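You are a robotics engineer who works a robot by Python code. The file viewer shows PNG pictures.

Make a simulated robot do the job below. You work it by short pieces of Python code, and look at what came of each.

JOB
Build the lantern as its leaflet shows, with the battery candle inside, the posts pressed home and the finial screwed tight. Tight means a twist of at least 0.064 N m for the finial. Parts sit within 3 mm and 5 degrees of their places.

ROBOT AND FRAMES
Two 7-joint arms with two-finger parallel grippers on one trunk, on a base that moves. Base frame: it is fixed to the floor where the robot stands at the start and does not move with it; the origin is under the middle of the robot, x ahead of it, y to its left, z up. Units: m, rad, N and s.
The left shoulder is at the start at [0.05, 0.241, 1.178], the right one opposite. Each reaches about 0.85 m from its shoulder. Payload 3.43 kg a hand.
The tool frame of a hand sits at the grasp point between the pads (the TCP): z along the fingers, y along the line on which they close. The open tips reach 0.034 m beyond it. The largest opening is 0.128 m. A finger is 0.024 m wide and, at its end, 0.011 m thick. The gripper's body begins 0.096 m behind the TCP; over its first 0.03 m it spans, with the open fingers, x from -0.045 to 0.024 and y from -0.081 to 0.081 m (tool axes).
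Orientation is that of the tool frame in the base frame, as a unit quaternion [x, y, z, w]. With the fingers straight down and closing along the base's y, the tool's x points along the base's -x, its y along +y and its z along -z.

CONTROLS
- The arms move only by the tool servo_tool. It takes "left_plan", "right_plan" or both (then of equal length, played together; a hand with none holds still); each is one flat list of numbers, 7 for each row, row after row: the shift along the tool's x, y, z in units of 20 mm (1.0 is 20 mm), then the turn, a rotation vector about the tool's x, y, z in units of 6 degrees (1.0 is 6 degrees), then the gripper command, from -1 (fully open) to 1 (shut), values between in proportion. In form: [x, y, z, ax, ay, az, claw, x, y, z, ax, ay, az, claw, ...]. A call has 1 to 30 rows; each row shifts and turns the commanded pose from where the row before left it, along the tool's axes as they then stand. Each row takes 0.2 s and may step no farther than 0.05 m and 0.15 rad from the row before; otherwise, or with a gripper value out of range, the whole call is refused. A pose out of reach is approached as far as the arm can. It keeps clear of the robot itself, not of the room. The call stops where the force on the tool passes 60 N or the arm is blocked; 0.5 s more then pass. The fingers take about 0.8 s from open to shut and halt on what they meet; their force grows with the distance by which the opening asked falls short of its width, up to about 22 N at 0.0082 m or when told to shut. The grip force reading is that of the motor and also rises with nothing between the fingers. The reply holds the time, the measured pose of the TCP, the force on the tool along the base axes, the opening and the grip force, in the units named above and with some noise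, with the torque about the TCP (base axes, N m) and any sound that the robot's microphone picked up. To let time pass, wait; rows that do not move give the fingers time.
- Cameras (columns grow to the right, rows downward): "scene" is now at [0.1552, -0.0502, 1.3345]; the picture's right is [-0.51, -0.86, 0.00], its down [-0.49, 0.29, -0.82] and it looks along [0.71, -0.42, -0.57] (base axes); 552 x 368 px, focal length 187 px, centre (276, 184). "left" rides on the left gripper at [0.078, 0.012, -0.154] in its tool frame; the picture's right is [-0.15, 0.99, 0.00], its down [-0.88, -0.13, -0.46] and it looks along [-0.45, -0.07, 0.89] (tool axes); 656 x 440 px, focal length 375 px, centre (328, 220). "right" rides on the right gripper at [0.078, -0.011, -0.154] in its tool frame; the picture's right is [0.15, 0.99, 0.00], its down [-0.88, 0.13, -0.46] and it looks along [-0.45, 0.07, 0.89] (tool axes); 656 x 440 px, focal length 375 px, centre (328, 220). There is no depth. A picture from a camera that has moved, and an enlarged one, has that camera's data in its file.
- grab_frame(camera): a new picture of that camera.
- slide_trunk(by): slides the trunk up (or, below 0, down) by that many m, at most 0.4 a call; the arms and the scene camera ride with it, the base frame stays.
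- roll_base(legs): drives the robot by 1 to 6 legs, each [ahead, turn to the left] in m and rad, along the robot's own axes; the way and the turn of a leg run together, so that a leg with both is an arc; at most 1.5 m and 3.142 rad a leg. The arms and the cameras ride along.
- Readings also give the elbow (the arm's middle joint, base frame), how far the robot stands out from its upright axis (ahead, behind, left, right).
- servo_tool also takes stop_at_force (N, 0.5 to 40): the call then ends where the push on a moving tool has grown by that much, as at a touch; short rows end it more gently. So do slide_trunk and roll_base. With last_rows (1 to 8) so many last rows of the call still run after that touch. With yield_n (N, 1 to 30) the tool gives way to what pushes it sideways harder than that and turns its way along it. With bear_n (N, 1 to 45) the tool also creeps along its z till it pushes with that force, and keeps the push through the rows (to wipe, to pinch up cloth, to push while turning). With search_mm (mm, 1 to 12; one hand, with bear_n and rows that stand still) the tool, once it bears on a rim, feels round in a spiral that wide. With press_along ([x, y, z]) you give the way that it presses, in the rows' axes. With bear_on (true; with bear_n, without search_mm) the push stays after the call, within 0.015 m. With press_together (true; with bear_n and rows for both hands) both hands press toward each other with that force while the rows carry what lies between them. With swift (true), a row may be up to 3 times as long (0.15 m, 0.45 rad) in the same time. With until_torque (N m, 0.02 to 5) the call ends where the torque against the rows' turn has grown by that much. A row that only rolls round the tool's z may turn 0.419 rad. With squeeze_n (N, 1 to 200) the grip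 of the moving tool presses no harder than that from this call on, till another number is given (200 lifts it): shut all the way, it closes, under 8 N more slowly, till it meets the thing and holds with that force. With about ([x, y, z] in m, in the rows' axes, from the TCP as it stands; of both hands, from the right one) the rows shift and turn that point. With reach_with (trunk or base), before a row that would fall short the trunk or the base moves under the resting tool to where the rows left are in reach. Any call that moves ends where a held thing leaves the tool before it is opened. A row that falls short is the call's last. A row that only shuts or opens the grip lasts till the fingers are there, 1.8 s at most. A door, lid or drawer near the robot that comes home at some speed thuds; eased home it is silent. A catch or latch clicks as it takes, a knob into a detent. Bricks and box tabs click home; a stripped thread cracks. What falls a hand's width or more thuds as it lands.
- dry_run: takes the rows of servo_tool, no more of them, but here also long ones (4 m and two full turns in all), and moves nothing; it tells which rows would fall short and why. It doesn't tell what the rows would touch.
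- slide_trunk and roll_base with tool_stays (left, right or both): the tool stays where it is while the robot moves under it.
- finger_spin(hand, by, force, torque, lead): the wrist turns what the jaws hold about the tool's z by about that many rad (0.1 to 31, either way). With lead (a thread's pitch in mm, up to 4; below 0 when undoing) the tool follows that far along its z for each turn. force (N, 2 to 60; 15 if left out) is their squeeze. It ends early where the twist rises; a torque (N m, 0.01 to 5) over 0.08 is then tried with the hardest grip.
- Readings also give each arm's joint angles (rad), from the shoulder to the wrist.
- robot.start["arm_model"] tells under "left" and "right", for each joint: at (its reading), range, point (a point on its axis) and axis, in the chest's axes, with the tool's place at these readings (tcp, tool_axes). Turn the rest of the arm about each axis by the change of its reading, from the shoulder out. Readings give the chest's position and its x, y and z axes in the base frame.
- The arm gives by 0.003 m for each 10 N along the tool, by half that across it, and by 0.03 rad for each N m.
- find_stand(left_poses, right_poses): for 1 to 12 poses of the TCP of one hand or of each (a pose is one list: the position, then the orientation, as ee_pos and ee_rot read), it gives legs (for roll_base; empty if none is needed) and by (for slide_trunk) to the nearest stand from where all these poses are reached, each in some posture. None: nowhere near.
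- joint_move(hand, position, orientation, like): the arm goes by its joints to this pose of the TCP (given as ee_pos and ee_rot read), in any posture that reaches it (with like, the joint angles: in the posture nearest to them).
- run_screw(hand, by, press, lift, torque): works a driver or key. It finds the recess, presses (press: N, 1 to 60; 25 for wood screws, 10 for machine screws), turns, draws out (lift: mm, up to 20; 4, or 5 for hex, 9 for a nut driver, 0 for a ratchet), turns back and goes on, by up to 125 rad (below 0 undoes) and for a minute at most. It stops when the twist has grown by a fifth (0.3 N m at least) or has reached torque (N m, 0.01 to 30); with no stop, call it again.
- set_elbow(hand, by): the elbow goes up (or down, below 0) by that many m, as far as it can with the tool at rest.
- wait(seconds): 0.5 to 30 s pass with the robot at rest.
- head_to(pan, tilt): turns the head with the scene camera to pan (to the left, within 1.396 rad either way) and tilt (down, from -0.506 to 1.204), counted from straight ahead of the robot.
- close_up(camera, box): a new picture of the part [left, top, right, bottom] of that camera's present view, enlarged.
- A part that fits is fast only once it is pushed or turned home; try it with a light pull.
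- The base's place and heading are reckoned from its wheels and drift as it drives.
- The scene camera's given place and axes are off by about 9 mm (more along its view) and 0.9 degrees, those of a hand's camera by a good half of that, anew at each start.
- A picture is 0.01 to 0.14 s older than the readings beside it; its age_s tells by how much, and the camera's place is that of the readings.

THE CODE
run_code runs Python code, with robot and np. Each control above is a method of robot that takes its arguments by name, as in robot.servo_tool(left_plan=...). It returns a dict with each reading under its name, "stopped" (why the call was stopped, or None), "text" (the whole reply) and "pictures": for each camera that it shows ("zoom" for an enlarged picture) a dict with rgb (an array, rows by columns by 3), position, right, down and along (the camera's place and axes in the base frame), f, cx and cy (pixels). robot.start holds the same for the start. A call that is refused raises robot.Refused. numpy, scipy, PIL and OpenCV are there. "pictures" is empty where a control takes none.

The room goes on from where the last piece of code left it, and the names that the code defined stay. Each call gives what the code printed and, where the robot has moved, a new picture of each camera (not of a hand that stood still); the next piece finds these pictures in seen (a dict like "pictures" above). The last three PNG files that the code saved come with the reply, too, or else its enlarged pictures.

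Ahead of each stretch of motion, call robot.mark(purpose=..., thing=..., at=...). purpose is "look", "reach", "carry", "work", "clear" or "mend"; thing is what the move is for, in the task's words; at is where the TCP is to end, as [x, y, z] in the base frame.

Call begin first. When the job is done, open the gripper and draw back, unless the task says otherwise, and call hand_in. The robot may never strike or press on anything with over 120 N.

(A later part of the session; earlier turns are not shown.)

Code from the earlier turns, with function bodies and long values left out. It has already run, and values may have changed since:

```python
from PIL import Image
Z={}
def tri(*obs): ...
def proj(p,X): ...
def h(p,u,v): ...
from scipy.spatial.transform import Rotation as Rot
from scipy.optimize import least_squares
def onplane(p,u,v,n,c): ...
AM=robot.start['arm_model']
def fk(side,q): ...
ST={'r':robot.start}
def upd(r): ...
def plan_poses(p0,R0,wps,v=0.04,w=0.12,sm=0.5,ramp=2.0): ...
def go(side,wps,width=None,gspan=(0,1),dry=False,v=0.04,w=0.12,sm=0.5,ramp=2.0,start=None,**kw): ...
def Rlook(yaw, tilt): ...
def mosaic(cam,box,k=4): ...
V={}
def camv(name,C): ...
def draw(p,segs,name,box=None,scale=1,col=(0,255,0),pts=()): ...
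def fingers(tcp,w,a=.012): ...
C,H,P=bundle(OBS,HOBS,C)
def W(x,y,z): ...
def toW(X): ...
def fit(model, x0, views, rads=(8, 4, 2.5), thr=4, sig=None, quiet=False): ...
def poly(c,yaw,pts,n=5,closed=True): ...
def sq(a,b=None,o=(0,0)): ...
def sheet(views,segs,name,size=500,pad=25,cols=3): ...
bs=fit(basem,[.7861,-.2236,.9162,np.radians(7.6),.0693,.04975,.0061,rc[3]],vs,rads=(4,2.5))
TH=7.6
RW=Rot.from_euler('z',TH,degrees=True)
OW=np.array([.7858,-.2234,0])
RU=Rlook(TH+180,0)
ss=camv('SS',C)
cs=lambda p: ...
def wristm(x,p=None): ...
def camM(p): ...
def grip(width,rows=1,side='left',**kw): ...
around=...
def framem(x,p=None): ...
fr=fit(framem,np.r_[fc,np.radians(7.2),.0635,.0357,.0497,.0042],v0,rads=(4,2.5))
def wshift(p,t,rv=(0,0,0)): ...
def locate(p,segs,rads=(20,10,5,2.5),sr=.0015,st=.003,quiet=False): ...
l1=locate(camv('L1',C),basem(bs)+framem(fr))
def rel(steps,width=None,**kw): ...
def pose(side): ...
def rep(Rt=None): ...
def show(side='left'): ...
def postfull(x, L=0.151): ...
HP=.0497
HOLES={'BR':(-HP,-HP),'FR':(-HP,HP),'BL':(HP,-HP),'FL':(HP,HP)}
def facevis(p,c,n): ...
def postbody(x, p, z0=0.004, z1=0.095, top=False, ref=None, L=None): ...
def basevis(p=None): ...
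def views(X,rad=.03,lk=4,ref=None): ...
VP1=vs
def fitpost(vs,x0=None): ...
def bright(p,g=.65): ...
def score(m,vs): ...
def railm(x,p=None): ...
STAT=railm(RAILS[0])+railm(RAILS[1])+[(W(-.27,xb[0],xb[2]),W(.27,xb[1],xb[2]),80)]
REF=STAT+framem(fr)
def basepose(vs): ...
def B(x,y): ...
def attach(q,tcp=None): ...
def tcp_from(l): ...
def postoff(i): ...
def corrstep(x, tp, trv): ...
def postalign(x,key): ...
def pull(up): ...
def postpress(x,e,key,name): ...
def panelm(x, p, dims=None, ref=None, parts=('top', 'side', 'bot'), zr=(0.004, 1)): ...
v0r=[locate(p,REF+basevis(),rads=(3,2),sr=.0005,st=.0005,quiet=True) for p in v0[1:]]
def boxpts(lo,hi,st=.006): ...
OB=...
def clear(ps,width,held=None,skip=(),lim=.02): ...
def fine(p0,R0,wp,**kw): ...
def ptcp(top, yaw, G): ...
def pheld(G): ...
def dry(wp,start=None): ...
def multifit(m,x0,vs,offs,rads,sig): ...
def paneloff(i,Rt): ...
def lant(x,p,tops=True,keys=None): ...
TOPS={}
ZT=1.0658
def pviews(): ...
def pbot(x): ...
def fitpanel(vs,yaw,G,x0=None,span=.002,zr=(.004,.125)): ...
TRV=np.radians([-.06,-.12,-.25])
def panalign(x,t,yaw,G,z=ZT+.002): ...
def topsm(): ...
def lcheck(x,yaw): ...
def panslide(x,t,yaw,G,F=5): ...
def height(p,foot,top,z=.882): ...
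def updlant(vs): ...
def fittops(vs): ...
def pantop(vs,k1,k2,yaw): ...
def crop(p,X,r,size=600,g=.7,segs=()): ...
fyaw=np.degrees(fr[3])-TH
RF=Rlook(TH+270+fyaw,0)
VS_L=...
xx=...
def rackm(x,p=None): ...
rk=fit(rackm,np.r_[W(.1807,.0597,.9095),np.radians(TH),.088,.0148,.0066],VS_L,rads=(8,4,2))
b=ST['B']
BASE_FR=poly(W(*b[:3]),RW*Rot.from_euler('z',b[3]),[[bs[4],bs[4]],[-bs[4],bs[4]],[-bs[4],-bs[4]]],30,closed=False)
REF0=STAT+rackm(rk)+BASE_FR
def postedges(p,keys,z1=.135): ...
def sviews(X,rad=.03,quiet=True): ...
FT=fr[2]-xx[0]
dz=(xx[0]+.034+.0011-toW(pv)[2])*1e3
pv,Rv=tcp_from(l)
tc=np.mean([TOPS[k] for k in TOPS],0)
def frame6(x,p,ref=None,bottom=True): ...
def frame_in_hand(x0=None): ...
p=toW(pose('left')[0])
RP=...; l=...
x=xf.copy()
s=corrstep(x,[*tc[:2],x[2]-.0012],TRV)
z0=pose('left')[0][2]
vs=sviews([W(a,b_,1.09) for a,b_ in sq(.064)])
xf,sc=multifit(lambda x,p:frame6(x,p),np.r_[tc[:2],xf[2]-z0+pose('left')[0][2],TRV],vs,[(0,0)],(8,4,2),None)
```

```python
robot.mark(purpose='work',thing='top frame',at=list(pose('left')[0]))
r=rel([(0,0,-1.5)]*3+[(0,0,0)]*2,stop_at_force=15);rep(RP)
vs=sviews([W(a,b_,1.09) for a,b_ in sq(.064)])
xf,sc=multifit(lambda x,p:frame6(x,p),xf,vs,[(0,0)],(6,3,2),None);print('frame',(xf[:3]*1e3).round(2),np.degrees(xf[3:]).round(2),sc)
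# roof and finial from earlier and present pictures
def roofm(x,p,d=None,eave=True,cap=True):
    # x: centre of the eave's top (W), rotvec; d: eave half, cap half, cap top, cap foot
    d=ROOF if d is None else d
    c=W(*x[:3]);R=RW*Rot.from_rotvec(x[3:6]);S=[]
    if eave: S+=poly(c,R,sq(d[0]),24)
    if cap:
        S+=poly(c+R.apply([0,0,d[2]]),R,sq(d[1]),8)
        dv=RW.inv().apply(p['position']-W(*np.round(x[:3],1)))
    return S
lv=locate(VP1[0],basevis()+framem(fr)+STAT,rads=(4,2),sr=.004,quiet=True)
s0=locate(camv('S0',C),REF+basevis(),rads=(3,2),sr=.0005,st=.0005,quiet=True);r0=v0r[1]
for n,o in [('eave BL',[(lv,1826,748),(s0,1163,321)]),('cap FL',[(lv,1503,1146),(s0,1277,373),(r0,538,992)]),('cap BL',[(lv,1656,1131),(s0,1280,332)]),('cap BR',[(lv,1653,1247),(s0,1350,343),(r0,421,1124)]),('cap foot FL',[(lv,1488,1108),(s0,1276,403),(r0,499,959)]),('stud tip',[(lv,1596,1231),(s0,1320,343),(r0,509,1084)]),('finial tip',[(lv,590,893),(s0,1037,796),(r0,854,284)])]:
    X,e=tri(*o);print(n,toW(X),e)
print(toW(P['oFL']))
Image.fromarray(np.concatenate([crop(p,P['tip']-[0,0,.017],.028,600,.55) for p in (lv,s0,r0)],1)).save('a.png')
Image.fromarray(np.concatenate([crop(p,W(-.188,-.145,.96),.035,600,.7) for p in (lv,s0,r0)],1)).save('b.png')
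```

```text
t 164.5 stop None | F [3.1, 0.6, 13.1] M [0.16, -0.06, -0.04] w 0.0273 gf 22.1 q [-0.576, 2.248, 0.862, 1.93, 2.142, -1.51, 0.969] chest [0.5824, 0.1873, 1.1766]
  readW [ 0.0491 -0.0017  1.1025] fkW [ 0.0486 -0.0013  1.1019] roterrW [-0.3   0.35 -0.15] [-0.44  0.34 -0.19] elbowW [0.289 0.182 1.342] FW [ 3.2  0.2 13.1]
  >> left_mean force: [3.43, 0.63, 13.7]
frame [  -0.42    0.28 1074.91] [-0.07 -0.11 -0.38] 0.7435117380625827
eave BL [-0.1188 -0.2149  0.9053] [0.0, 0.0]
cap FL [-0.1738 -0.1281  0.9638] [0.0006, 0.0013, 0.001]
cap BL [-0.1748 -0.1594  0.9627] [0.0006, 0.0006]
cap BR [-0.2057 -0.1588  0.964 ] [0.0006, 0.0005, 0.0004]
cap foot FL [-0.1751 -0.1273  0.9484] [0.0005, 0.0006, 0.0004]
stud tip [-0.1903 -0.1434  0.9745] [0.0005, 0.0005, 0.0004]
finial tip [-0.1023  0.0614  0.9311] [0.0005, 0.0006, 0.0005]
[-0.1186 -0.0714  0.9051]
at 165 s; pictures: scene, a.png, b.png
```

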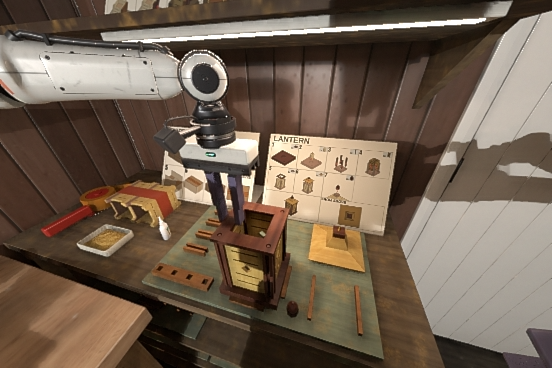

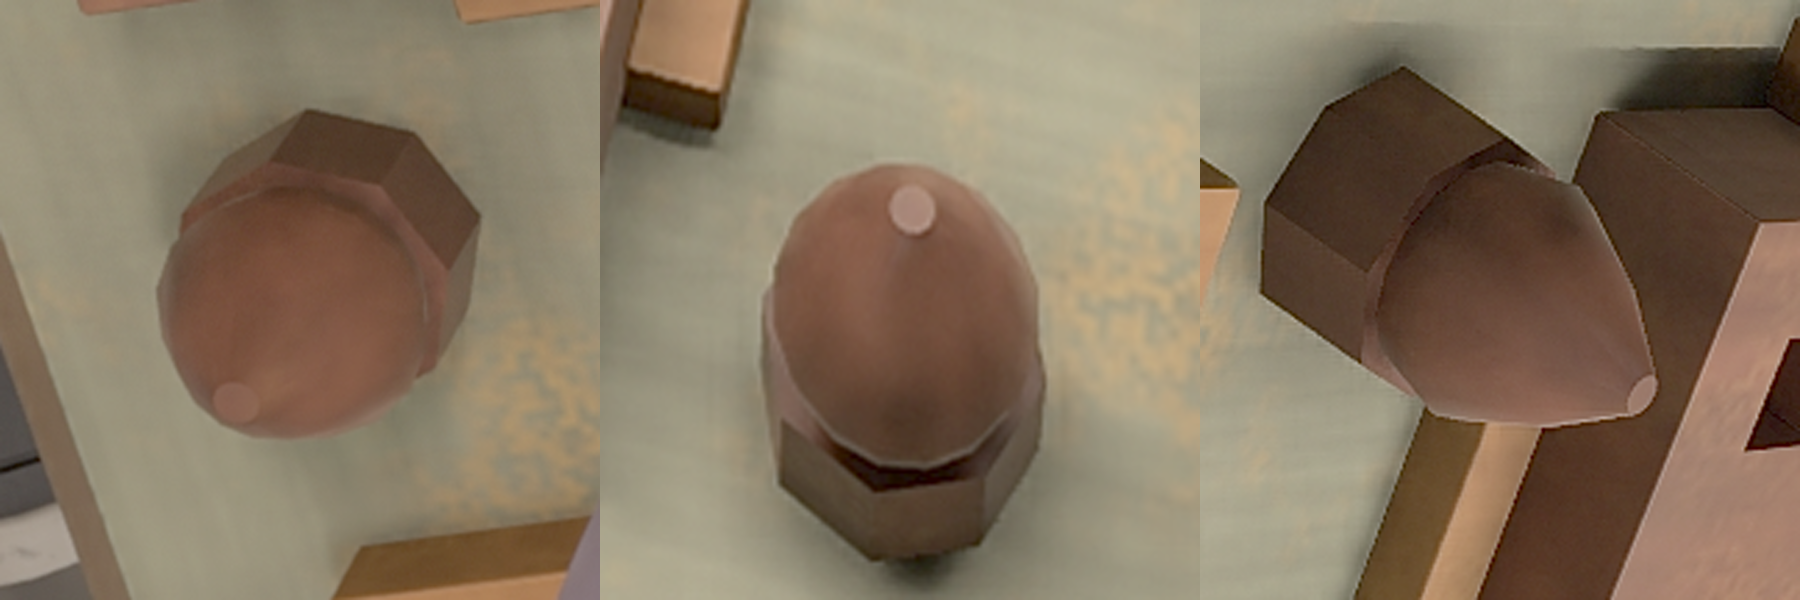

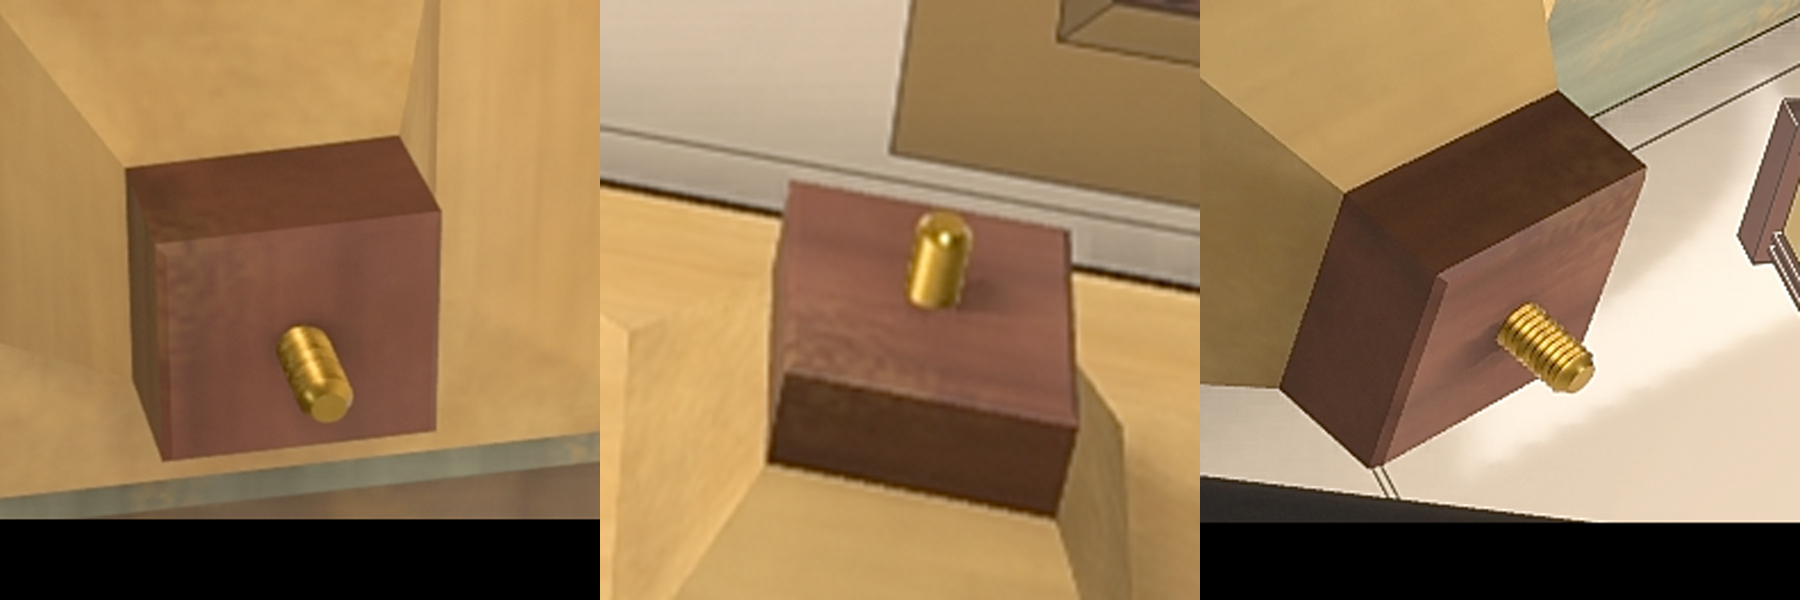

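```python
FT=.009
old=[cs(Z[k]) for k in ('a','b','c','s2e')]
for p in old: p['cam']='scene'
c0_=np.array([0,0,0.])
def drift(p,x):
    Rr=Rot.from_rotvec(x[3:]);q=wshift(p,[0,0,0],x[3:]);o=np.array([.155,-.05,1.35]);q['position']=o+Rr.apply(p['position']-o)+x[:3];return q
pts=[(1,(296,505),P['bFR']),(1,(691,335),P['bBR']),(1,(476,160),P['bBL']),(1,(108,294),P['bFL']),(1,(323.5,446),P['hFR']),(1,(606,328),P['hBR']),(1,(454,200),P['hBL']),(1,(188,299),P['hFL']),(1,(703,259),P['gFR']),(1,(928.5,168),P['gBR']),(1,(773.5,65),P['gBL']),(1,(556,144),P['gFL']),(2,(361,214),P['oFL']),(2,(628,433),W(-.262,-.0714,.9052)),(2,(932,257),W(-.262,-.215,.9052)),(0,(640,492),P['cflame']),(0,(483,281),W(.155,-.0172,1.0436)),(0,(634,242),W(.1548,-.073,1.0436)),(0,(773,208),W(.1544,-.1284,1.0436)),(0,(903,176),W(.1543,-.184,1.0436))]
s=least_squares(lambda x:np.r_[np.concatenate([proj(drift(old[i],x),X)-np.array(uv_)/2 for i,uv_,X in pts]),x[2]/.001,x[3:5]/.001],np.zeros(6),loss='soft_l1');xd=s.x;print(xd[:3]*1e3,np.degrees(xd[3:]),np.abs(s.fun).max())
d=drift(cs(Z['s2d']),xd);print(toW(d['position']))
nX=RW.apply([1,0,0]);nY=RW.apply([0,1,0])
X,e=tri((ss,1546,59),h(d,125,403));print('lamp front corner',toW(X),e)
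X,e=tri((V['LSH'],238,700),h(d,192,402));print('lamp back corner',toW(X),e)
X,e=tri((V['LSH'],482,626),h(d,666,349),(ss,1606,73));print('bracket outer tip',toW(X),e);Xe=toW(X)[0]
X,e=tri((V['LSH'],497,644),h(d,593,352),(ss,1535,78));print('bracket inner tip',toW(X),e)
for xe in (Xe-.003,Xe,Xe+.003): print('shelf corner',toW(onplane(d,357/2,343/2,nX,W(xe,0,0)@nX)),'back',toW(onplane(d,974/2,349/2,nX,W(xe,0,0)@nX)))
p_,R_=pose('left');wc=p_+R_.apply([0,0,-.236])
ws=[around(c,wc,.06,6) for c in ('scene','right')]
sheet(ws,wristm([.03,.025,.025]),'a.png',800,pad=80);
```

```text
[14.133  -6.7628  0.0965] [-0.0312  0.0065  0.7645] 1.3327347877158218
[-0.5891  0.2418  1.4023]
lamp front corner [-0.2986 -0.0657  1.3939] [0.001, 0.001]
lamp back corner [-0.2948 -0.097   1.3941] [0.0005, 0.0005]
bracket outer tip [-0.3843 -0.194   1.4072] [0.0008, 0.001, 0.0014]
bracket inner tip [-0.363  -0.1938  1.407 ] [0.0008, 0.0007, 0.0013]
shelf corner [-0.3873 -0.0439  1.4086] back [-0.3873 -0.4341  1.4086]
shelf corner [-0.3843 -0.0481  1.4087] back [-0.3843 -0.4441  1.4087]
shelf corner [-0.3813 -0.0524  1.4088] back [-0.3813 -0.4542  1.4088]
at 165 s; pictures: a.png
```

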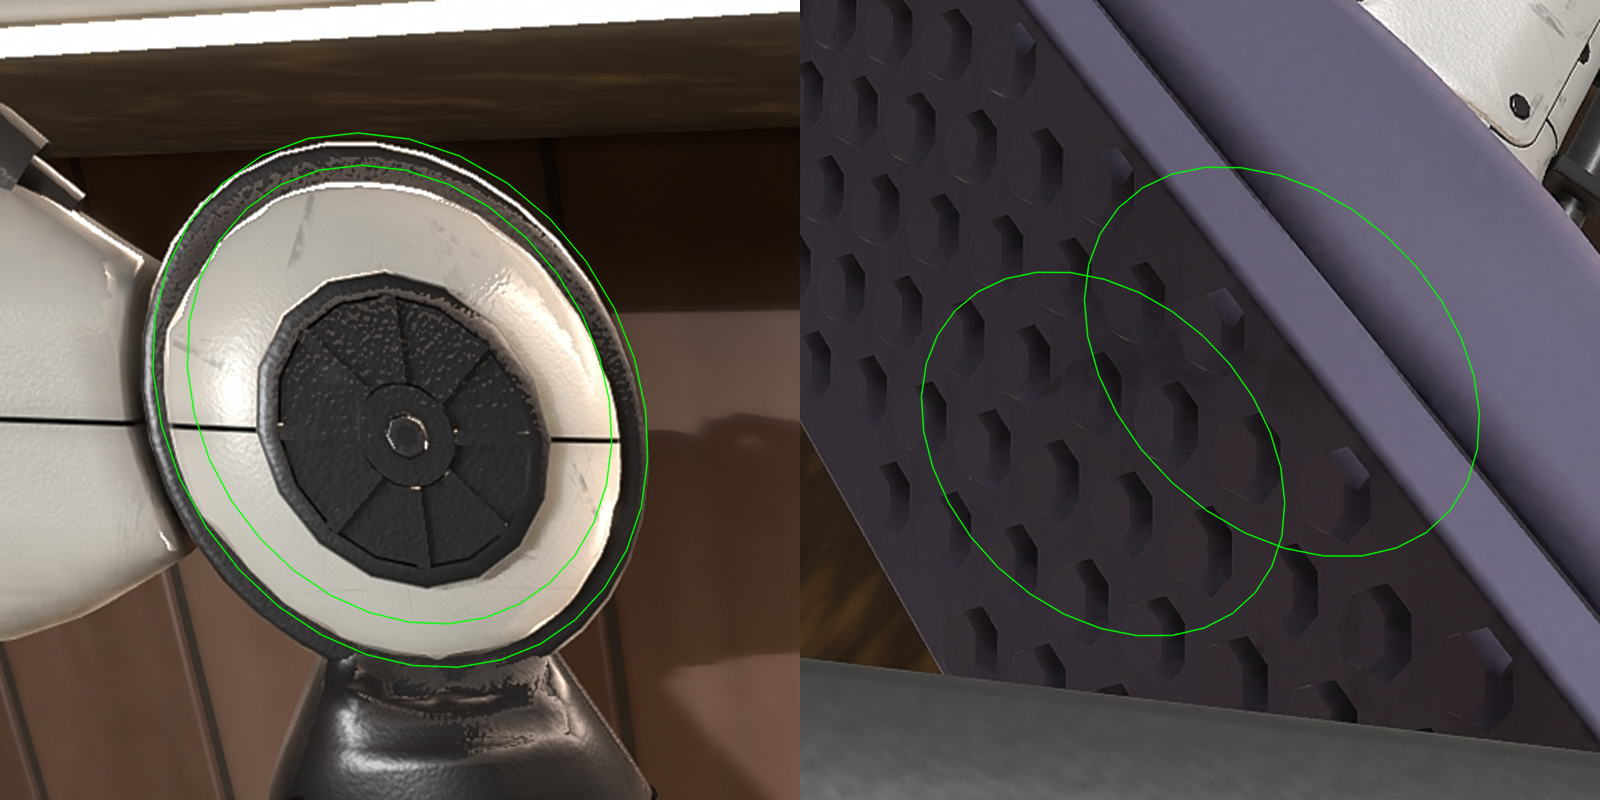

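```python
OB['shelf']=([-.39,-.45,1.407],[.9,-.044,1.433]);OB['lamp']=([-.30,-.099,1.391],[.34,-.064,1.407])
OB['frame']=([-.064,-.064,1.066],[.064,.064,1.075]);OB['finial']=([-.117,.047,.895],[-.088,.076,.932])
x=fit(lambda x,p:roofm(np.r_[x[:3],0,0,x[3]],p,[x[4],x[5],x[6]]),[-.1903,-.1432,.9052,0,.0717,.01565,.0586],[lv,s0,r0],rads=(5,2.5));print((x*1e3).round(2),np.degrees(x[3]))
ROOF=x[4:];rf=np.r_[x[:3],0,0,x[3]]
def rtcp(c,yaw):
    R=Rlook(TH+270+yaw,10);return W(*(np.array(c)+[0,0,ROOF[2]-.0112]))-R.apply([0,0,.034]),R
ry=np.degrees(rf[5]);off=np.array([-.0015,-.0015,0])
w9=[(W(HP,0,1.124),RP),(W(-.14,0.005,1.122),Rlook(TH+270,10)),rtcp(rf[:3]+off+[0,.005,.06],ry),rtcp(rf[:3]+off+[0,0,.014],ry)]
clear(fine(*pose('left'),w9,sm=.3),.05)
fc_=xf[:3].copy();fy=np.degrees(xf[5]);ZE=1.0749+.0028
w10=[rtcp(rf[:3]+[0,0,.035],ry),rtcp([-.175,-.01,1.07],fy),rtcp([-.15,0,ZE+.022],fy),rtcp([fc_[0]-.012,fc_[1],ZE+.02],fy),rtcp([fc_[0]-.0012,fc_[1]-.001,ZE+.011],fy)]
p_,R_=rtcp([0,0,0],0);rheld=R_.inv().apply(OW+RW.apply(np.r_[boxpts([-.072,-.072,-.003],[.072,.072,0]),boxpts([-.036,-.036,-.01],[.036,.036,0])])-p_)
clear(fine(*rtcp(rf[:3],ry),w10,sm=.4),.031,rheld)
if dry(plan_poses(*pose('left'),w9,sm=.3)+[rtcp(rf[:3],ry)]+w10):
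    robot.mark(purpose='clear',thing='top frame',at=list(w9[0][0]))
    rel([(0,0,3),(0,0,2.5)]);grip(.045)
    robot.mark(purpose='reach',thing='roof',at=list(rtcp(rf[:3],ry)[0]))
    go('left',w9,sm=.3,width=.054,gspan=(.2,.6));rep(w9[-1][1])
    l=attach(mosaic('left',[60,0,600,340],3));l=locate(l,roofm(rf,l),rads=(20,10,5,2.5));pv,Rv=tcp_from(l)
    print('TCP by vision',toW(pv),'want',toW(rtcp(rf[:3],ry)[0]),np.degrees(RW.inv().apply((Rv*w9[-1][1].inv()).as_rotvec())))
    draw(l,[s[:2] for s in roofm(rf,l)]+fingers((pv,Rv),ST['r']['left_gripper_width']+.0014,.0114),'a.png',scale=.8)
```

```text
fit [(93, 128, 0.33), (123, 128, 0.58), (75, 128, 0.3)]
[-190.64 -142.96  905.94    0.64   71.89   16.13   57.79] 0.03675631079943553
  clear: [(('fing', 'frame'), np.float64(0.0), 0)]
  clear: [(('held', 'board'), np.float64(3.4), 0), (('held', 'frame'), np.float64(3.7), 38), (('held', 'pinBR'), np.float64(11.7), 38), (('held', 'pinFR'), np.float64(11.7), 38), (('held', 'pinBL'), np.float64(11.7), 38), (('held', 'pinFL'), np.float64(11.7), 38), (('held', 'postBR'), np.float64(13.4), 38), (('held', 'postFR'), np.float64(13.8), 38), (('held', 'postBL'), np.float64(14.3), 38), (('held', 'postFL'), np.float64(14.6), 38), (('held', 'rightp'), np.float64(15.9), 37), (('held', 'back'), np.float64(16.4), 38), (('held', 'front'), np.float64(17.2), 38), (('held', 'leftp'), np.float64(17.8), 38)]
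  dry: left hand would fall short: row 6, 7, 8, 9, 10, 11, 12, 13, 14, 15, 16, 17, 18 (row 6: joint 1, 2 at its end (1 is at the shoulder); short by 0.021 m and 0.017 rad; another posture of the arm reaches the last pose; with reach_with the robot looks for a place from which the rows are in reach)
at 165 s; pictures: scene
```

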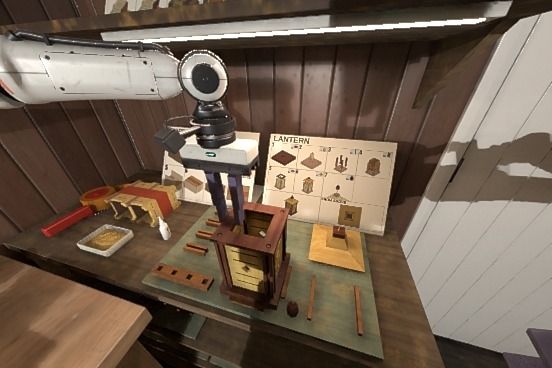

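```python
def ikall(side,p,R,dz=0,n=14,q0=None):
    r=ST['r'];Rc=np.array(r['chest axes']).T;pc=Rc.T@(p-np.array(r['chest position'])-[0,0,dz]);Rt=Rc.T@R.as_matrix();rg=np.array(AM[side]['range']);out=[]
    q=np.array(r[side+'_joint angles']) if q0 is None else np.array(q0)
    for j1 in np.linspace(-1.15,.2,n):
        def f(y):
            t,Rk,_=fk(side,np.r_[j1,y]);return np.r_[t-pc,.2*Rot.from_matrix(Rk@Rt.T).as_rotvec()]
        s=least_squares(f,q[1:])
        if np.abs(s.fun).max()<1e-4:
            qq=np.r_[j1,s.x];m=np.minimum(qq-rg[:,0],rg[:,1]-qq).min();el=toW(np.array(r['chest position'])+[0,0,dz]+Rc@fk(side,qq)[2][3]);out.append((m,qq,el))
    return out
def best(side,p,R,dz=0,q0=None):
    o=ikall(side,p,R,dz,q0=q0)
    if not o: return 'none'
    m,q,e=max(o,key=lambda a:a[0]);return round(m,2),q.round(2),e.round(3)
def finm(x,p,d=None):
    # x: centre of the foot (W), rotvec ; d: corner radius, height of the eight-sided part
    d=FIN if d is None else d
    c=W(*x[:3]);R=RW*Rot.from_rotvec([x[3],x[4],0])*Rot.from_euler('z',x[5]);a=np.arange(8)*np.pi/4;Q=np.c_[np.cos(a),np.sin(a),0*a]*d[0];S=[]
    dv=(RW*Rot.from_euler('z',FREF[5])).inv().apply(p['position']-W(*FREF[:3]));vis=[np.array([np.cos(b),np.sin(b),0])@dv>d[0]+.01 for b in a+np.pi/8];f=lambda v:c+R.apply(v);up=np.array([0,0,d[1]])
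    for i in range(8):
        if vis[i]: S+=[(f(Q[i]),f(Q[(i+1)%8]),5),(f(Q[i]+up),f(Q[(i+1)%8]+up),4)]
        if vis[i] or vis[i-1]: S.append((f(Q[i]),f(Q[i]+up),4))
    return S
FREF=np.array([-.1023,.0612,.8955,0,0,0])
x=fit(lambda x,p:finm(np.r_[x[:3],0,0,x[3]],p,x[4:]),[-.1023,.0612,.8955,0,.0138,.014],[lv,s0,r0],rads=(7,4,2));print((x*1e3).round(2),np.degrees(x[3]))
FIN=x[4:];fn=np.r_[x[:3],0,0,x[3]]
sheet([bright(p) for p in (lv,s0,r0)],lambda p:finm(fn,p),'a.png',550)
for dz in (0,-.05,-.1,-.15):
    print(dz,'L finial',best('left',W(*fn[:2],.934),Rlook(TH+180-22.5,0),dz))
    print(dz,'L screw',best('left',W(0,0,1.175),Rlook(TH+270,1.5),dz))
    for yaw,tl in ((0,20),(-90,20)):
        Rr_=Rlook(TH+yaw,tl)
        print('    R roof',yaw,best('right',W(-.1906,-.143,.9525)-Rr_.apply([0,0,.034]),Rr_,dz),best('right',W(0,0,1.145)-Rr_.apply([0,0,.034]),Rr_,dz))
Rr_=Rlook(TH+180,30);print('L roof leaning',best('left',W(-.1906,-.143,.956)-Rr_.apply([0,0,.034]),Rr_))
RN=Rlook(TH+180-22.5,0)
dry([(W(HP,0,1.124),RP),(W(-.115,.07,1.122),RN),(W(-.106,.063,1.0),RN),(W(*fn[:2],.934),RN)])
```

```text
fit [(55, 56, 0.35), (51, 56, 0.5), (35, 43, 0.29)]
[-102.01   61.2   894.95    3.4    13.4    13.81] 0.19460861302844285
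0 L finial (np.float64(-0.05), array([-1.15,  2.61,  1.09,  2.11,  1.77, -1.18, -0.34]), array([0.177, 0.067, 1.282]))
0 L screw (np.float64(0.21), array([-0.73,  2.36,  1.25,  1.76,  2.17, -1.74,  1.11]), array([0.256, 0.15 , 1.346]))
    R roof 0 (np.float64(-1.53), array([-1.15,  3.36,  0.43,  0.77,  0.04,  1.16, -4.53]), array([-0.367,  0.135,  1.283])) (np.float64(-0.84), array([-1.05,  3.41,  1.6 ,  0.9 , -0.93,  1.49, -3.64]), array([-0.337,  0.159,  1.324]))
    R roof -90 (np.float64(-0.64), array([-1.15,  3.2 ,  1.04,  1.25, -1.28,  1.04, -2.1 ]), array([-0.407,  0.139,  1.294])) (np.float64(-1.03), array([-0.84,  3.59,  1.53,  0.94, -1.15,  1.55, -1.91]), array([-0.277,  0.201,  1.357]))
-0.05 L finial (np.float64(0.0), array([-1.15,  2.56,  1.27,  2.09,  1.85, -1.35, -0.37]), array([0.192, 0.073, 1.231]))
-0.05 L screw (np.float64(0.14), array([-0.63,  2.43,  1.21,  1.62,  2.25, -1.81,  1.04]), array([0.241, 0.162, 1.322]))
    R roof 0 (np.float64(-1.38), array([-1.15,  3.27,  0.74,  0.72, -0.29,  1.28, -4.38]), array([-0.39 ,  0.136,  1.238])) (np.float64(-0.92), array([-0.94,  3.49,  1.59,  0.68, -0.82,  1.6 , -3.73]), array([-0.311,  0.178,  1.295]))
    R roof -90 (np.float64(-0.59), array([-1.15,  3.16,  1.2 ,  1.21, -1.34,  1.2 , -2.13]), array([-0.419,  0.141,  1.247])) (np.float64(-1.08), array([-0.73,  3.65,  1.51,  0.74, -1.04,  1.63, -2.04]), array([-0.259,  0.224,  1.32 ]))
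-0.1 L finial (np.float64(0.01), array([-1.05,  2.55,  1.32,  2.06,  1.98, -1.42, -0.41]), array([0.195, 0.085, 1.207]))
-0.1 L screw (np.float64(0.05), array([-0.63,  2.49,  1.3 ,  1.46,  2.26, -1.96,  1.02]), array([0.224, 0.16 , 1.283]))
    R roof 0 (np.float64(-1.32), array([-1.15,  3.26,  0.94,  0.61, -0.47,  1.44, -4.32]), array([-0.391,  0.137,  1.191])) none
    R roof -90 (np.float64(-0.58), array([-1.15,  3.15,  1.36,  1.15, -1.39,  1.36, -2.18]), array([-0.421,  0.142,  1.2  ])) (np.float64(-1.24), array([-0.73,  3.8 ,  1.79,  0.34, -1.32,  1.85, -2.22]), array([-0.217,  0.24 ,  1.253]))
-0.15 L finial (np.float64(0.02), array([-1.05,  2.54,  1.47,  1.99,  2.05, -1.58, -0.42]), array([0.197, 0.087, 1.159]))
-0.15 L screw (np.float64(-0.04), array([-0.53,  2.6 ,  1.21,  1.25,  2.34, -2.03,  0.9 ]), array([0.198, 0.177, 1.262]))
    R roof 0 (np.float64(-1.33), array([-1.15,  3.33,  1.02,  0.38, -0.52,  1.62, -4.33]), array([-0.367,  0.138,  1.14 ])) none
    R roof -90 (np.float64(-0.6), array([-1.15,  3.17,  1.52,  1.05, -1.45,  1.51, -2.23]), array([-0.414,  0.143,  1.152])) none
L roof leaning (np.float64(-0.16), array([-1.15,  2.72,  0.89,  1.32,  2.55, -0.86, -0.96]), array([0.146, 0.059, 1.284]))
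  dry: left hand would fall short: row 2, 4 (row 2: joint 2 at its end (1 is at the shoulder); short by 0.011 m and 0.105 rad; another posture of the arm reaches the last pose; with reach_with the robot looks for a place from which the rows are in reach)
at 165 s; pictures: scene, a.png
```

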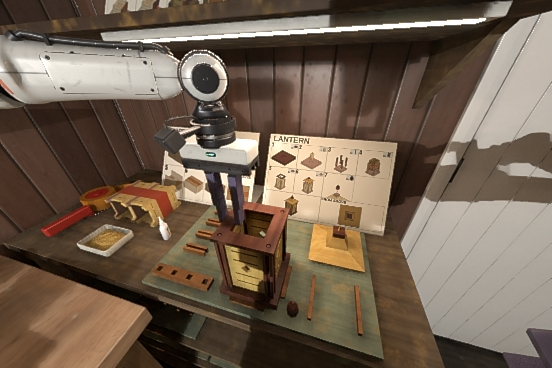

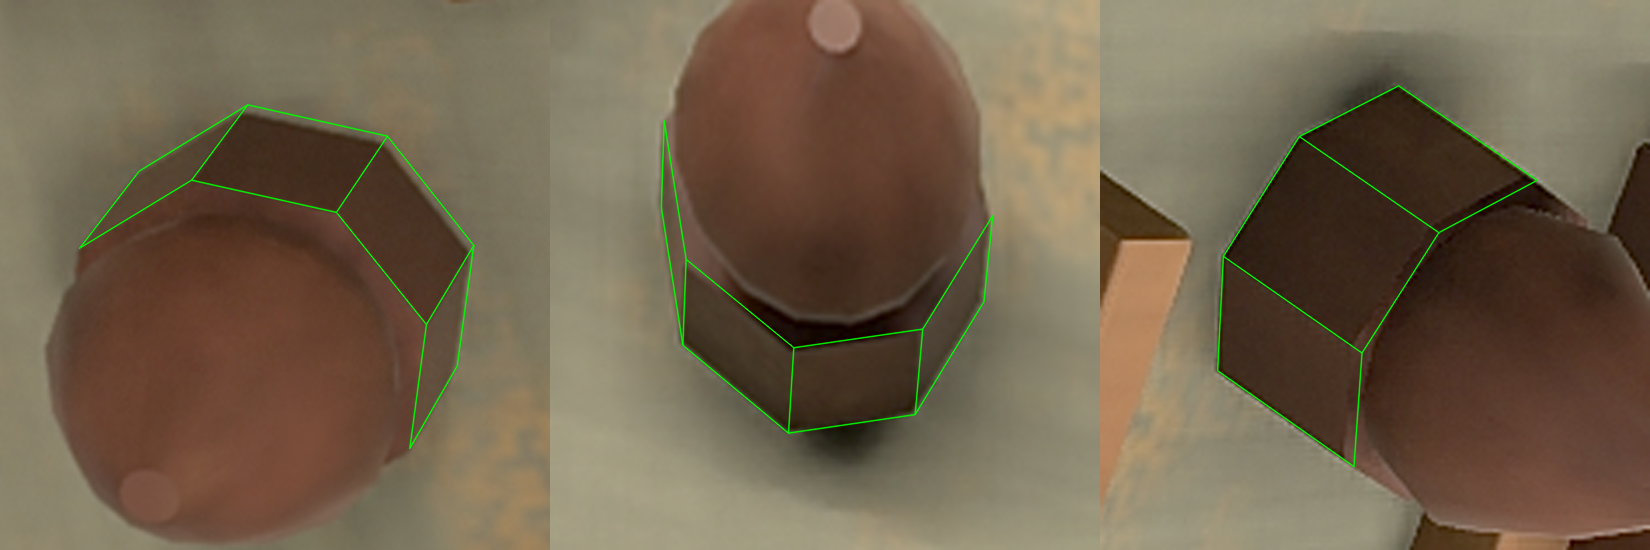

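```python
cen=np.r_[ST['r']['robot x, y, heading'][:2],0]
def pre(p,R,deg):
    Rz=Rot.from_euler('z',deg,degrees=True);return cen+Rz.apply(p-cen),Rz*R
def rtcp(c,yaw,t=28):
    R=Rlook(TH+180+yaw,t);return W(*(np.array(c)+[-.002,0,ROOF[2]-.0082]))-R.apply([0,0,.034]),R
tests={'finial':(W(*fn[:2],.934),RN),'over finial':(W(-.112,.066,1.125),RN),'aside':(W(.138,-.005,.934),RU),'roof':rtcp(rf[:3],0),'roof up':rtcp([-.16,-.02,1.1],0),'roof on':rtcp([0,0,1.08],0),'screw':(W(0,0,1.18),Rlook(TH+270,1.5))}
for deg in (13,17,21):
    print(deg)
    for n,(p,R) in tests.items(): print('  ',n,best('left',*pre(p,R,deg)))
```

```text
13
   finial (np.float64(0.18), array([-0.94,  2.38,  0.85,  2.31,  1.75, -1.09, -0.22]), array([0.247, 0.114, 1.305]))
   over finial (np.float64(0.24), array([-0.84,  2.32,  1.4 ,  2.1 ,  2.19, -1.65, -0.3 ]), array([0.263, 0.139, 1.325]))
   aside (np.float64(0.3), array([-0.84,  1.35,  0.91,  2.2 ,  1.48, -1.7 , -0.71]), array([0.388, 0.322, 1.132]))
   roof (np.float64(0.13), array([-0.94,  2.44,  0.67,  1.59,  2.47, -0.78, -0.84]), array([0.235, 0.107, 1.308]))
   roof up (np.float64(0.42), array([-0.73,  2.14,  1.24,  1.89,  2.25, -1.33, -0.29]), array([0.307, 0.175, 1.309]))
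   roof on (np.float64(0.42), array([ 0.2 ,  1.73,  0.37,  2.02,  2.27, -1.59, -0.55]), array([0.381, 0.284, 1.235]))
   screw (np.float64(0.31), array([-0.22,  2.2 ,  0.72,  1.93,  2.28, -1.7 ,  1.11]), array([0.312, 0.247, 1.361]))
17
   finial (np.float64(0.14), array([-0.73,  2.42,  0.6 ,  2.37,  1.81, -0.93, -0.22]), array([0.244, 0.139, 1.345]))
   over finial (np.float64(0.32), array([-0.73,  2.24,  1.31,  2.15,  2.22, -1.64, -0.28]), array([0.284, 0.163, 1.328]))
   aside (np.float64(0.21), array([-0.94,  1.21,  1.06,  2.24,  1.46, -1.77, -0.74]), array([0.386, 0.361, 1.114]))
   roof (np.float64(0.21), array([-0.94,  2.27,  0.73,  1.67,  2.28, -0.83, -0.72]), array([0.276, 0.129, 1.288]))
   roof up (np.float64(0.51), array([-0.63,  2.05,  1.16,  1.94,  2.24, -1.36, -0.26]), array([0.327, 0.199, 1.301]))
   roof on (np.float64(0.23), array([-0.84,  1.54,  1.56,  2.06,  2.18, -1.77, -0.42]), array([0.386, 0.283, 1.183]))
   screw (np.float64(0.32), array([-0.01,  2.19,  0.51,  1.98,  2.32, -1.68,  1.1 ]), array([0.321, 0.283, 1.365]))
21
   finial (np.float64(0.08), array([-0.63,  2.38,  0.47,  2.43,  1.8 , -0.9 , -0.2 ]), array([0.259, 0.16 , 1.353]))
   over finial (np.float64(0.31), array([-0.73,  2.15,  1.34,  2.21,  2.22, -1.69, -0.22]), array([0.305, 0.175, 1.312]))
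   aside (np.float64(0.16), array([-0.94,  1.07,  1.13,  2.27,  1.42, -1.85, -0.79]), array([0.375, 0.397, 1.091]))
   roof (np.float64(0.31), array([-0.84,  2.17,  0.63,  1.74,  2.25, -0.82, -0.69]), array([0.302, 0.155, 1.289]))
   roof up (np.float64(0.52), array([-0.63,  1.94,  1.22,  1.99,  2.19, -1.43, -0.19]), array([0.345, 0.214, 1.278]))
   roof on (np.float64(0.17), array([-0.94,  1.44,  1.73,  2.09,  2.19, -1.84, -0.4 ]), array([0.39 , 0.308, 1.167]))
   screw (np.float64(0.34), array([ 0.2 ,  2.22,  0.29,  2.03,  2.35, -1.67,  1.07]), array([0.324, 0.321, 1.37 ]))
at 165 s; pictures: none, as the robot has not moved
```

```python
pp,Rp=pre(W(-.11,.066,1.125),RN,15)
wA=[(W(HP,0,1.125),RP),(pp,Rp)]
print(toW(pp));clear(fine(*pose('left'),wA,sm=.25,w=.14),.045)
if dry(plan_poses(*pose('left'),wA,sm=.25,w=.14)):
    robot.mark(purpose='clear',thing='top frame',at=list(wA[0][0]))
    rel([(0,0,3),(0,0,2.5)]);grip(.045)
    robot.mark(purpose='reach',thing='finial',at=list(W(*fn[:2],.934)))
    go('left',wA,sm=.25,w=.14);rep(Rp)
    vs=sviews([W(a,b_,1.09) for a,b_ in sq(.064)])
    xf,sc=multifit(lambda x,p:frame6(x,p),xf,vs,[(0,0)],(6,3,2),None);print('frame',(xf[:3]*1e3).round(2),np.degrees(xf[3:]).round(2),sc)
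    r=upd(robot.roll_base(legs=[[0,-np.radians(15)]]));print(r['text']);rep(RN)
```

```text
[-0.0162  0.087   1.125 ]
  clear: [(('fing', 'frame'), np.float64(0.0), 0), (('fing', 'leftp'), np.float64(19.0), 0)]
  dry: every row is in reach
t 165.1 stop None | F [-0.1, 0.3, 1.6] M [-0.09, -0.04, 0.0] w 0.027 gf 21.8 q [-0.572, 2.246, 0.86, 1.932, 2.143, -1.511, 0.97] chest [0.5826, 0.1859, 1.1772]
t 165.9 stop None | F [-0.1, 0.4, 0.1] M [0.02, 0.04, -0.02] w 0.0456 gf 0.1 q [-0.574, 2.248, 0.859, 1.932, 2.143, -1.51, 0.97] chest [0.5827, 0.1857, 1.1774]
t 169.3 stop None | F [0.0, 0.8, 0.1] M [-0.01, 0.03, 0.0] w 0.0456 gf 0.1 q [-0.67, 2.297, 1.23, 2.135, 2.246, -1.585, -0.339] chest [0.5827, 0.1857, 1.177]
  readW [-0.0175  0.0868  1.1256] fkW [-0.0164  0.0878  1.1256] roterrW [ 0.   0.  -0.1] [ 0.07 -0.06 -0.03] elbowW [0.274 0.163 1.342] FW [0.1 0.8 0.1]
frame [  -0.39    0.26 1075.16] [ 0.   -0.05 -0.38] 0.647034871615689
clock: 170.8
left_ee_pos: [0.6691, -0.1732, 1.1265]
left_ee_rot: [0.992, -0.13, -0.001, 0.0]
left_wrist_force: [-0.5, -0.3, -0.7]
left_moment: [-0.01, -0.03, 0.02]
left_gripper_width: 0.0456
left_grasp_force: 0.1
left_joint angles: [-0.67, 2.297, 1.23, 2.135, 2.244, -1.583, -0.339]
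left_elbow: [0.9646, -0.1329, 1.3446]
right_ee_pos: [0.3362, -0.0697, 1.1291]
right_ee_rot: [0.57, 0.642, 0.254, 0.447]
right_wrist_force: [0.2, 0.3, 0.3]
right_moment: [0.02, 0.02, 0.01]
right_gripper_width: 0.128
right_grasp_force: 0.0
right_joint angles: [-1.169, 1.684, 1.379, 2.168, -0.494, 1.114, -3.005]
right_elbow: [0.0304, 0.249, 1.1938]
trunk travel left (down, up): [-0.348, 0.053]
robot x, y, heading: [0.5828, 0.1847, -1.869]
stands out: [0.387, 0.28, 0.527, 0.61]
chest position: [0.5828, 0.1856, 1.177]
chest axes: [[-0.2957, -0.9553, 0.0], [0.9553, -0.2957, -0.0002], [0.0001, -0.0001, 1.0]]
head pan, tilt: [0.449, 0.552]
  readW [-0.109   0.0652  1.1265] fkW [-0.1101  0.0651  1.1255] roterrW [ 0.03  0.11 -0.03] [-0.05  0.06  0.04] elbowW [0.189 0.066 1.345] FW [-0.5 -0.2 -0.7]
at 171 s; pictures: scene, right, left, 1344_zoom.png, 1345_zoom.png, 1346_zoom.png
```

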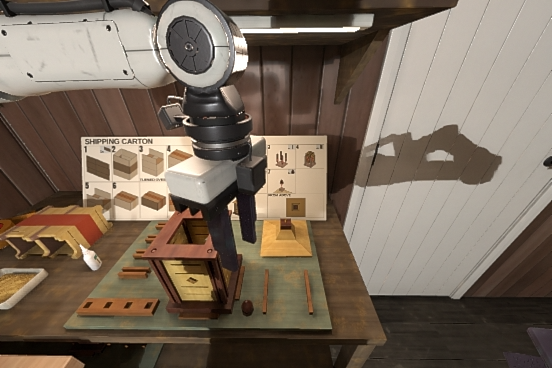

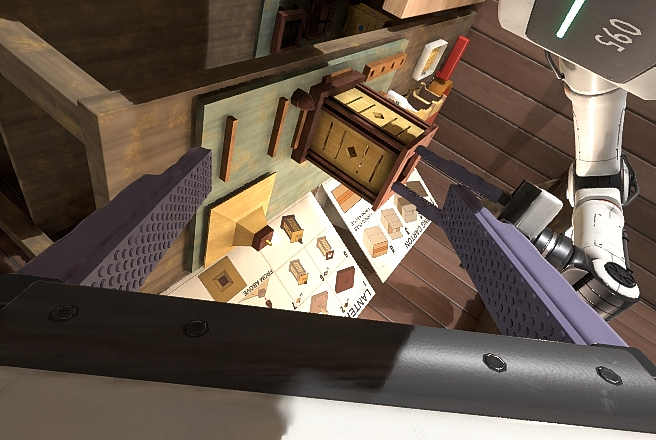

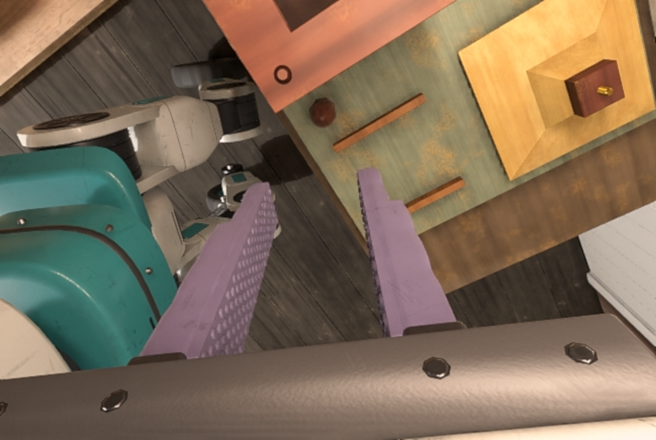

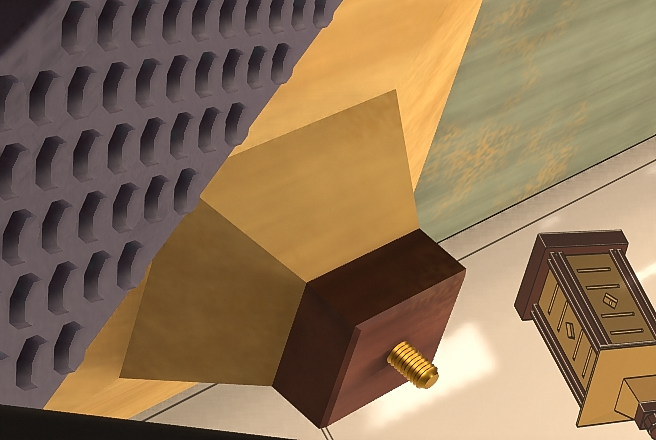

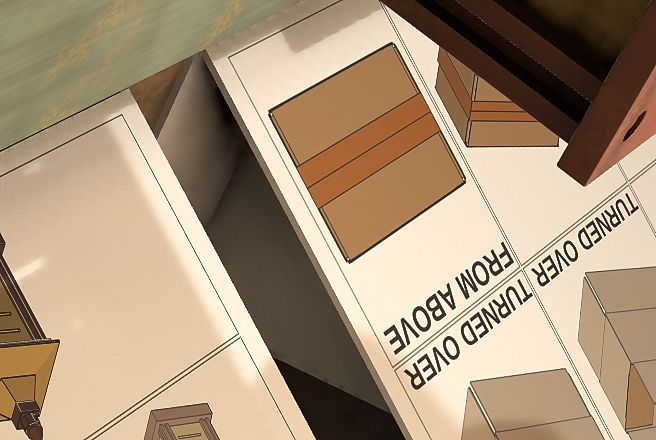

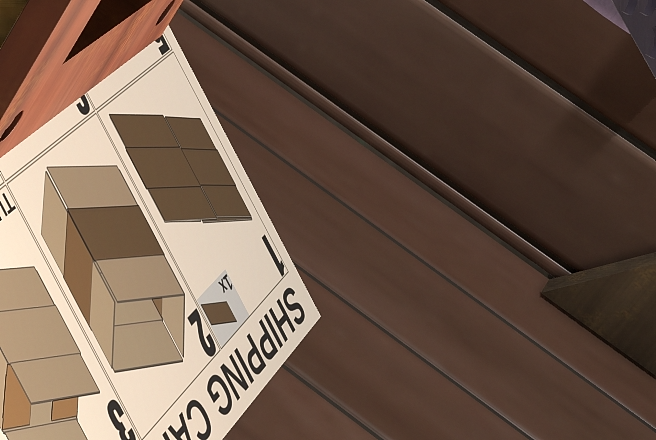

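```python
REF1=REF0+roofm(rf,l)+frame6(xf,{'cam':'left'})
XS=[W(a,b_,z) for a in (-.27,.27) for b_ in (-.21,.09) for z in (.9,)]+[W(a,b_,1.08) for a,b_ in sq(.064)]
raw=[around(c,XS,.02,5) for c in ('scene','right')]+[attach(mosaic('left',[200,0,656,300],4))]
loc=[locate(p,REF1,rads=(14,8,4,2.5),sr=.002,st=.003) for p in raw]
pv,Rv=tcp_from(loc[2]);print('TCP by vision',toW(pv),'fk',toW(pose('left')[0]),np.degrees(RW.inv().apply((Rv*RN.inv()).as_rotvec())))
for a,b_ in zip(raw,loc):
    X=W(-.05,0,1.0);Xc=camM(b_).T@(X-b_['position']);print(a['cam'],'apparent offset',(RW.inv().apply(a['position']+camM(a)@Xc-X)*1e3).round(2))
sheet(loc[:2],[s for s in REF1]+fingers((pv,Rv),.047,.0114),'a.png',900,pad=5)
def boxsegs(lo,hi,tcp):
    import itertools
    Q=np.array(list(itertools.product(*zip(lo,hi))));Qw=tcp[0]+tcp[1].apply(Q);return [(Qw[i],Qw[j]) for i in range(8) for j in range(i) if (Q[i]!=Q[j]).sum()==1]
s1=camv('S1',C);tc1=tcp_from(l1)
sheet([s1],boxsegs([.064,.0,-.185],[.108,.038,-.1475],tc1),'b.png',600,pad=30);
```

```text
locate scene dW mm [1.   1.5  0.19] rot deg [-0.06  0.14 -0.08] n 553 med 0.27
locate right dW mm [-0.1   2.7   1.32] rot deg [ 0.03 -0.04 -0.18] n 570 med 0.25
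locate left dW mm [0.62 1.41 0.84] rot deg [ 0.01 -0.16 -0.01] n 239 med 0.38
TCP by vision [-0.109   0.0666  1.1262] fk [-0.1101  0.0651  1.1255] [-0.0352 -0.1014  0.0236]
scene apparent offset [ 0.2  -0.95 -0.2 ]
right apparent offset [ 0.98 -1.25 -1.5 ]
left apparent offset [-1.38 -1.46 -0.83]
at 171 s; pictures: a.png, b.png
```

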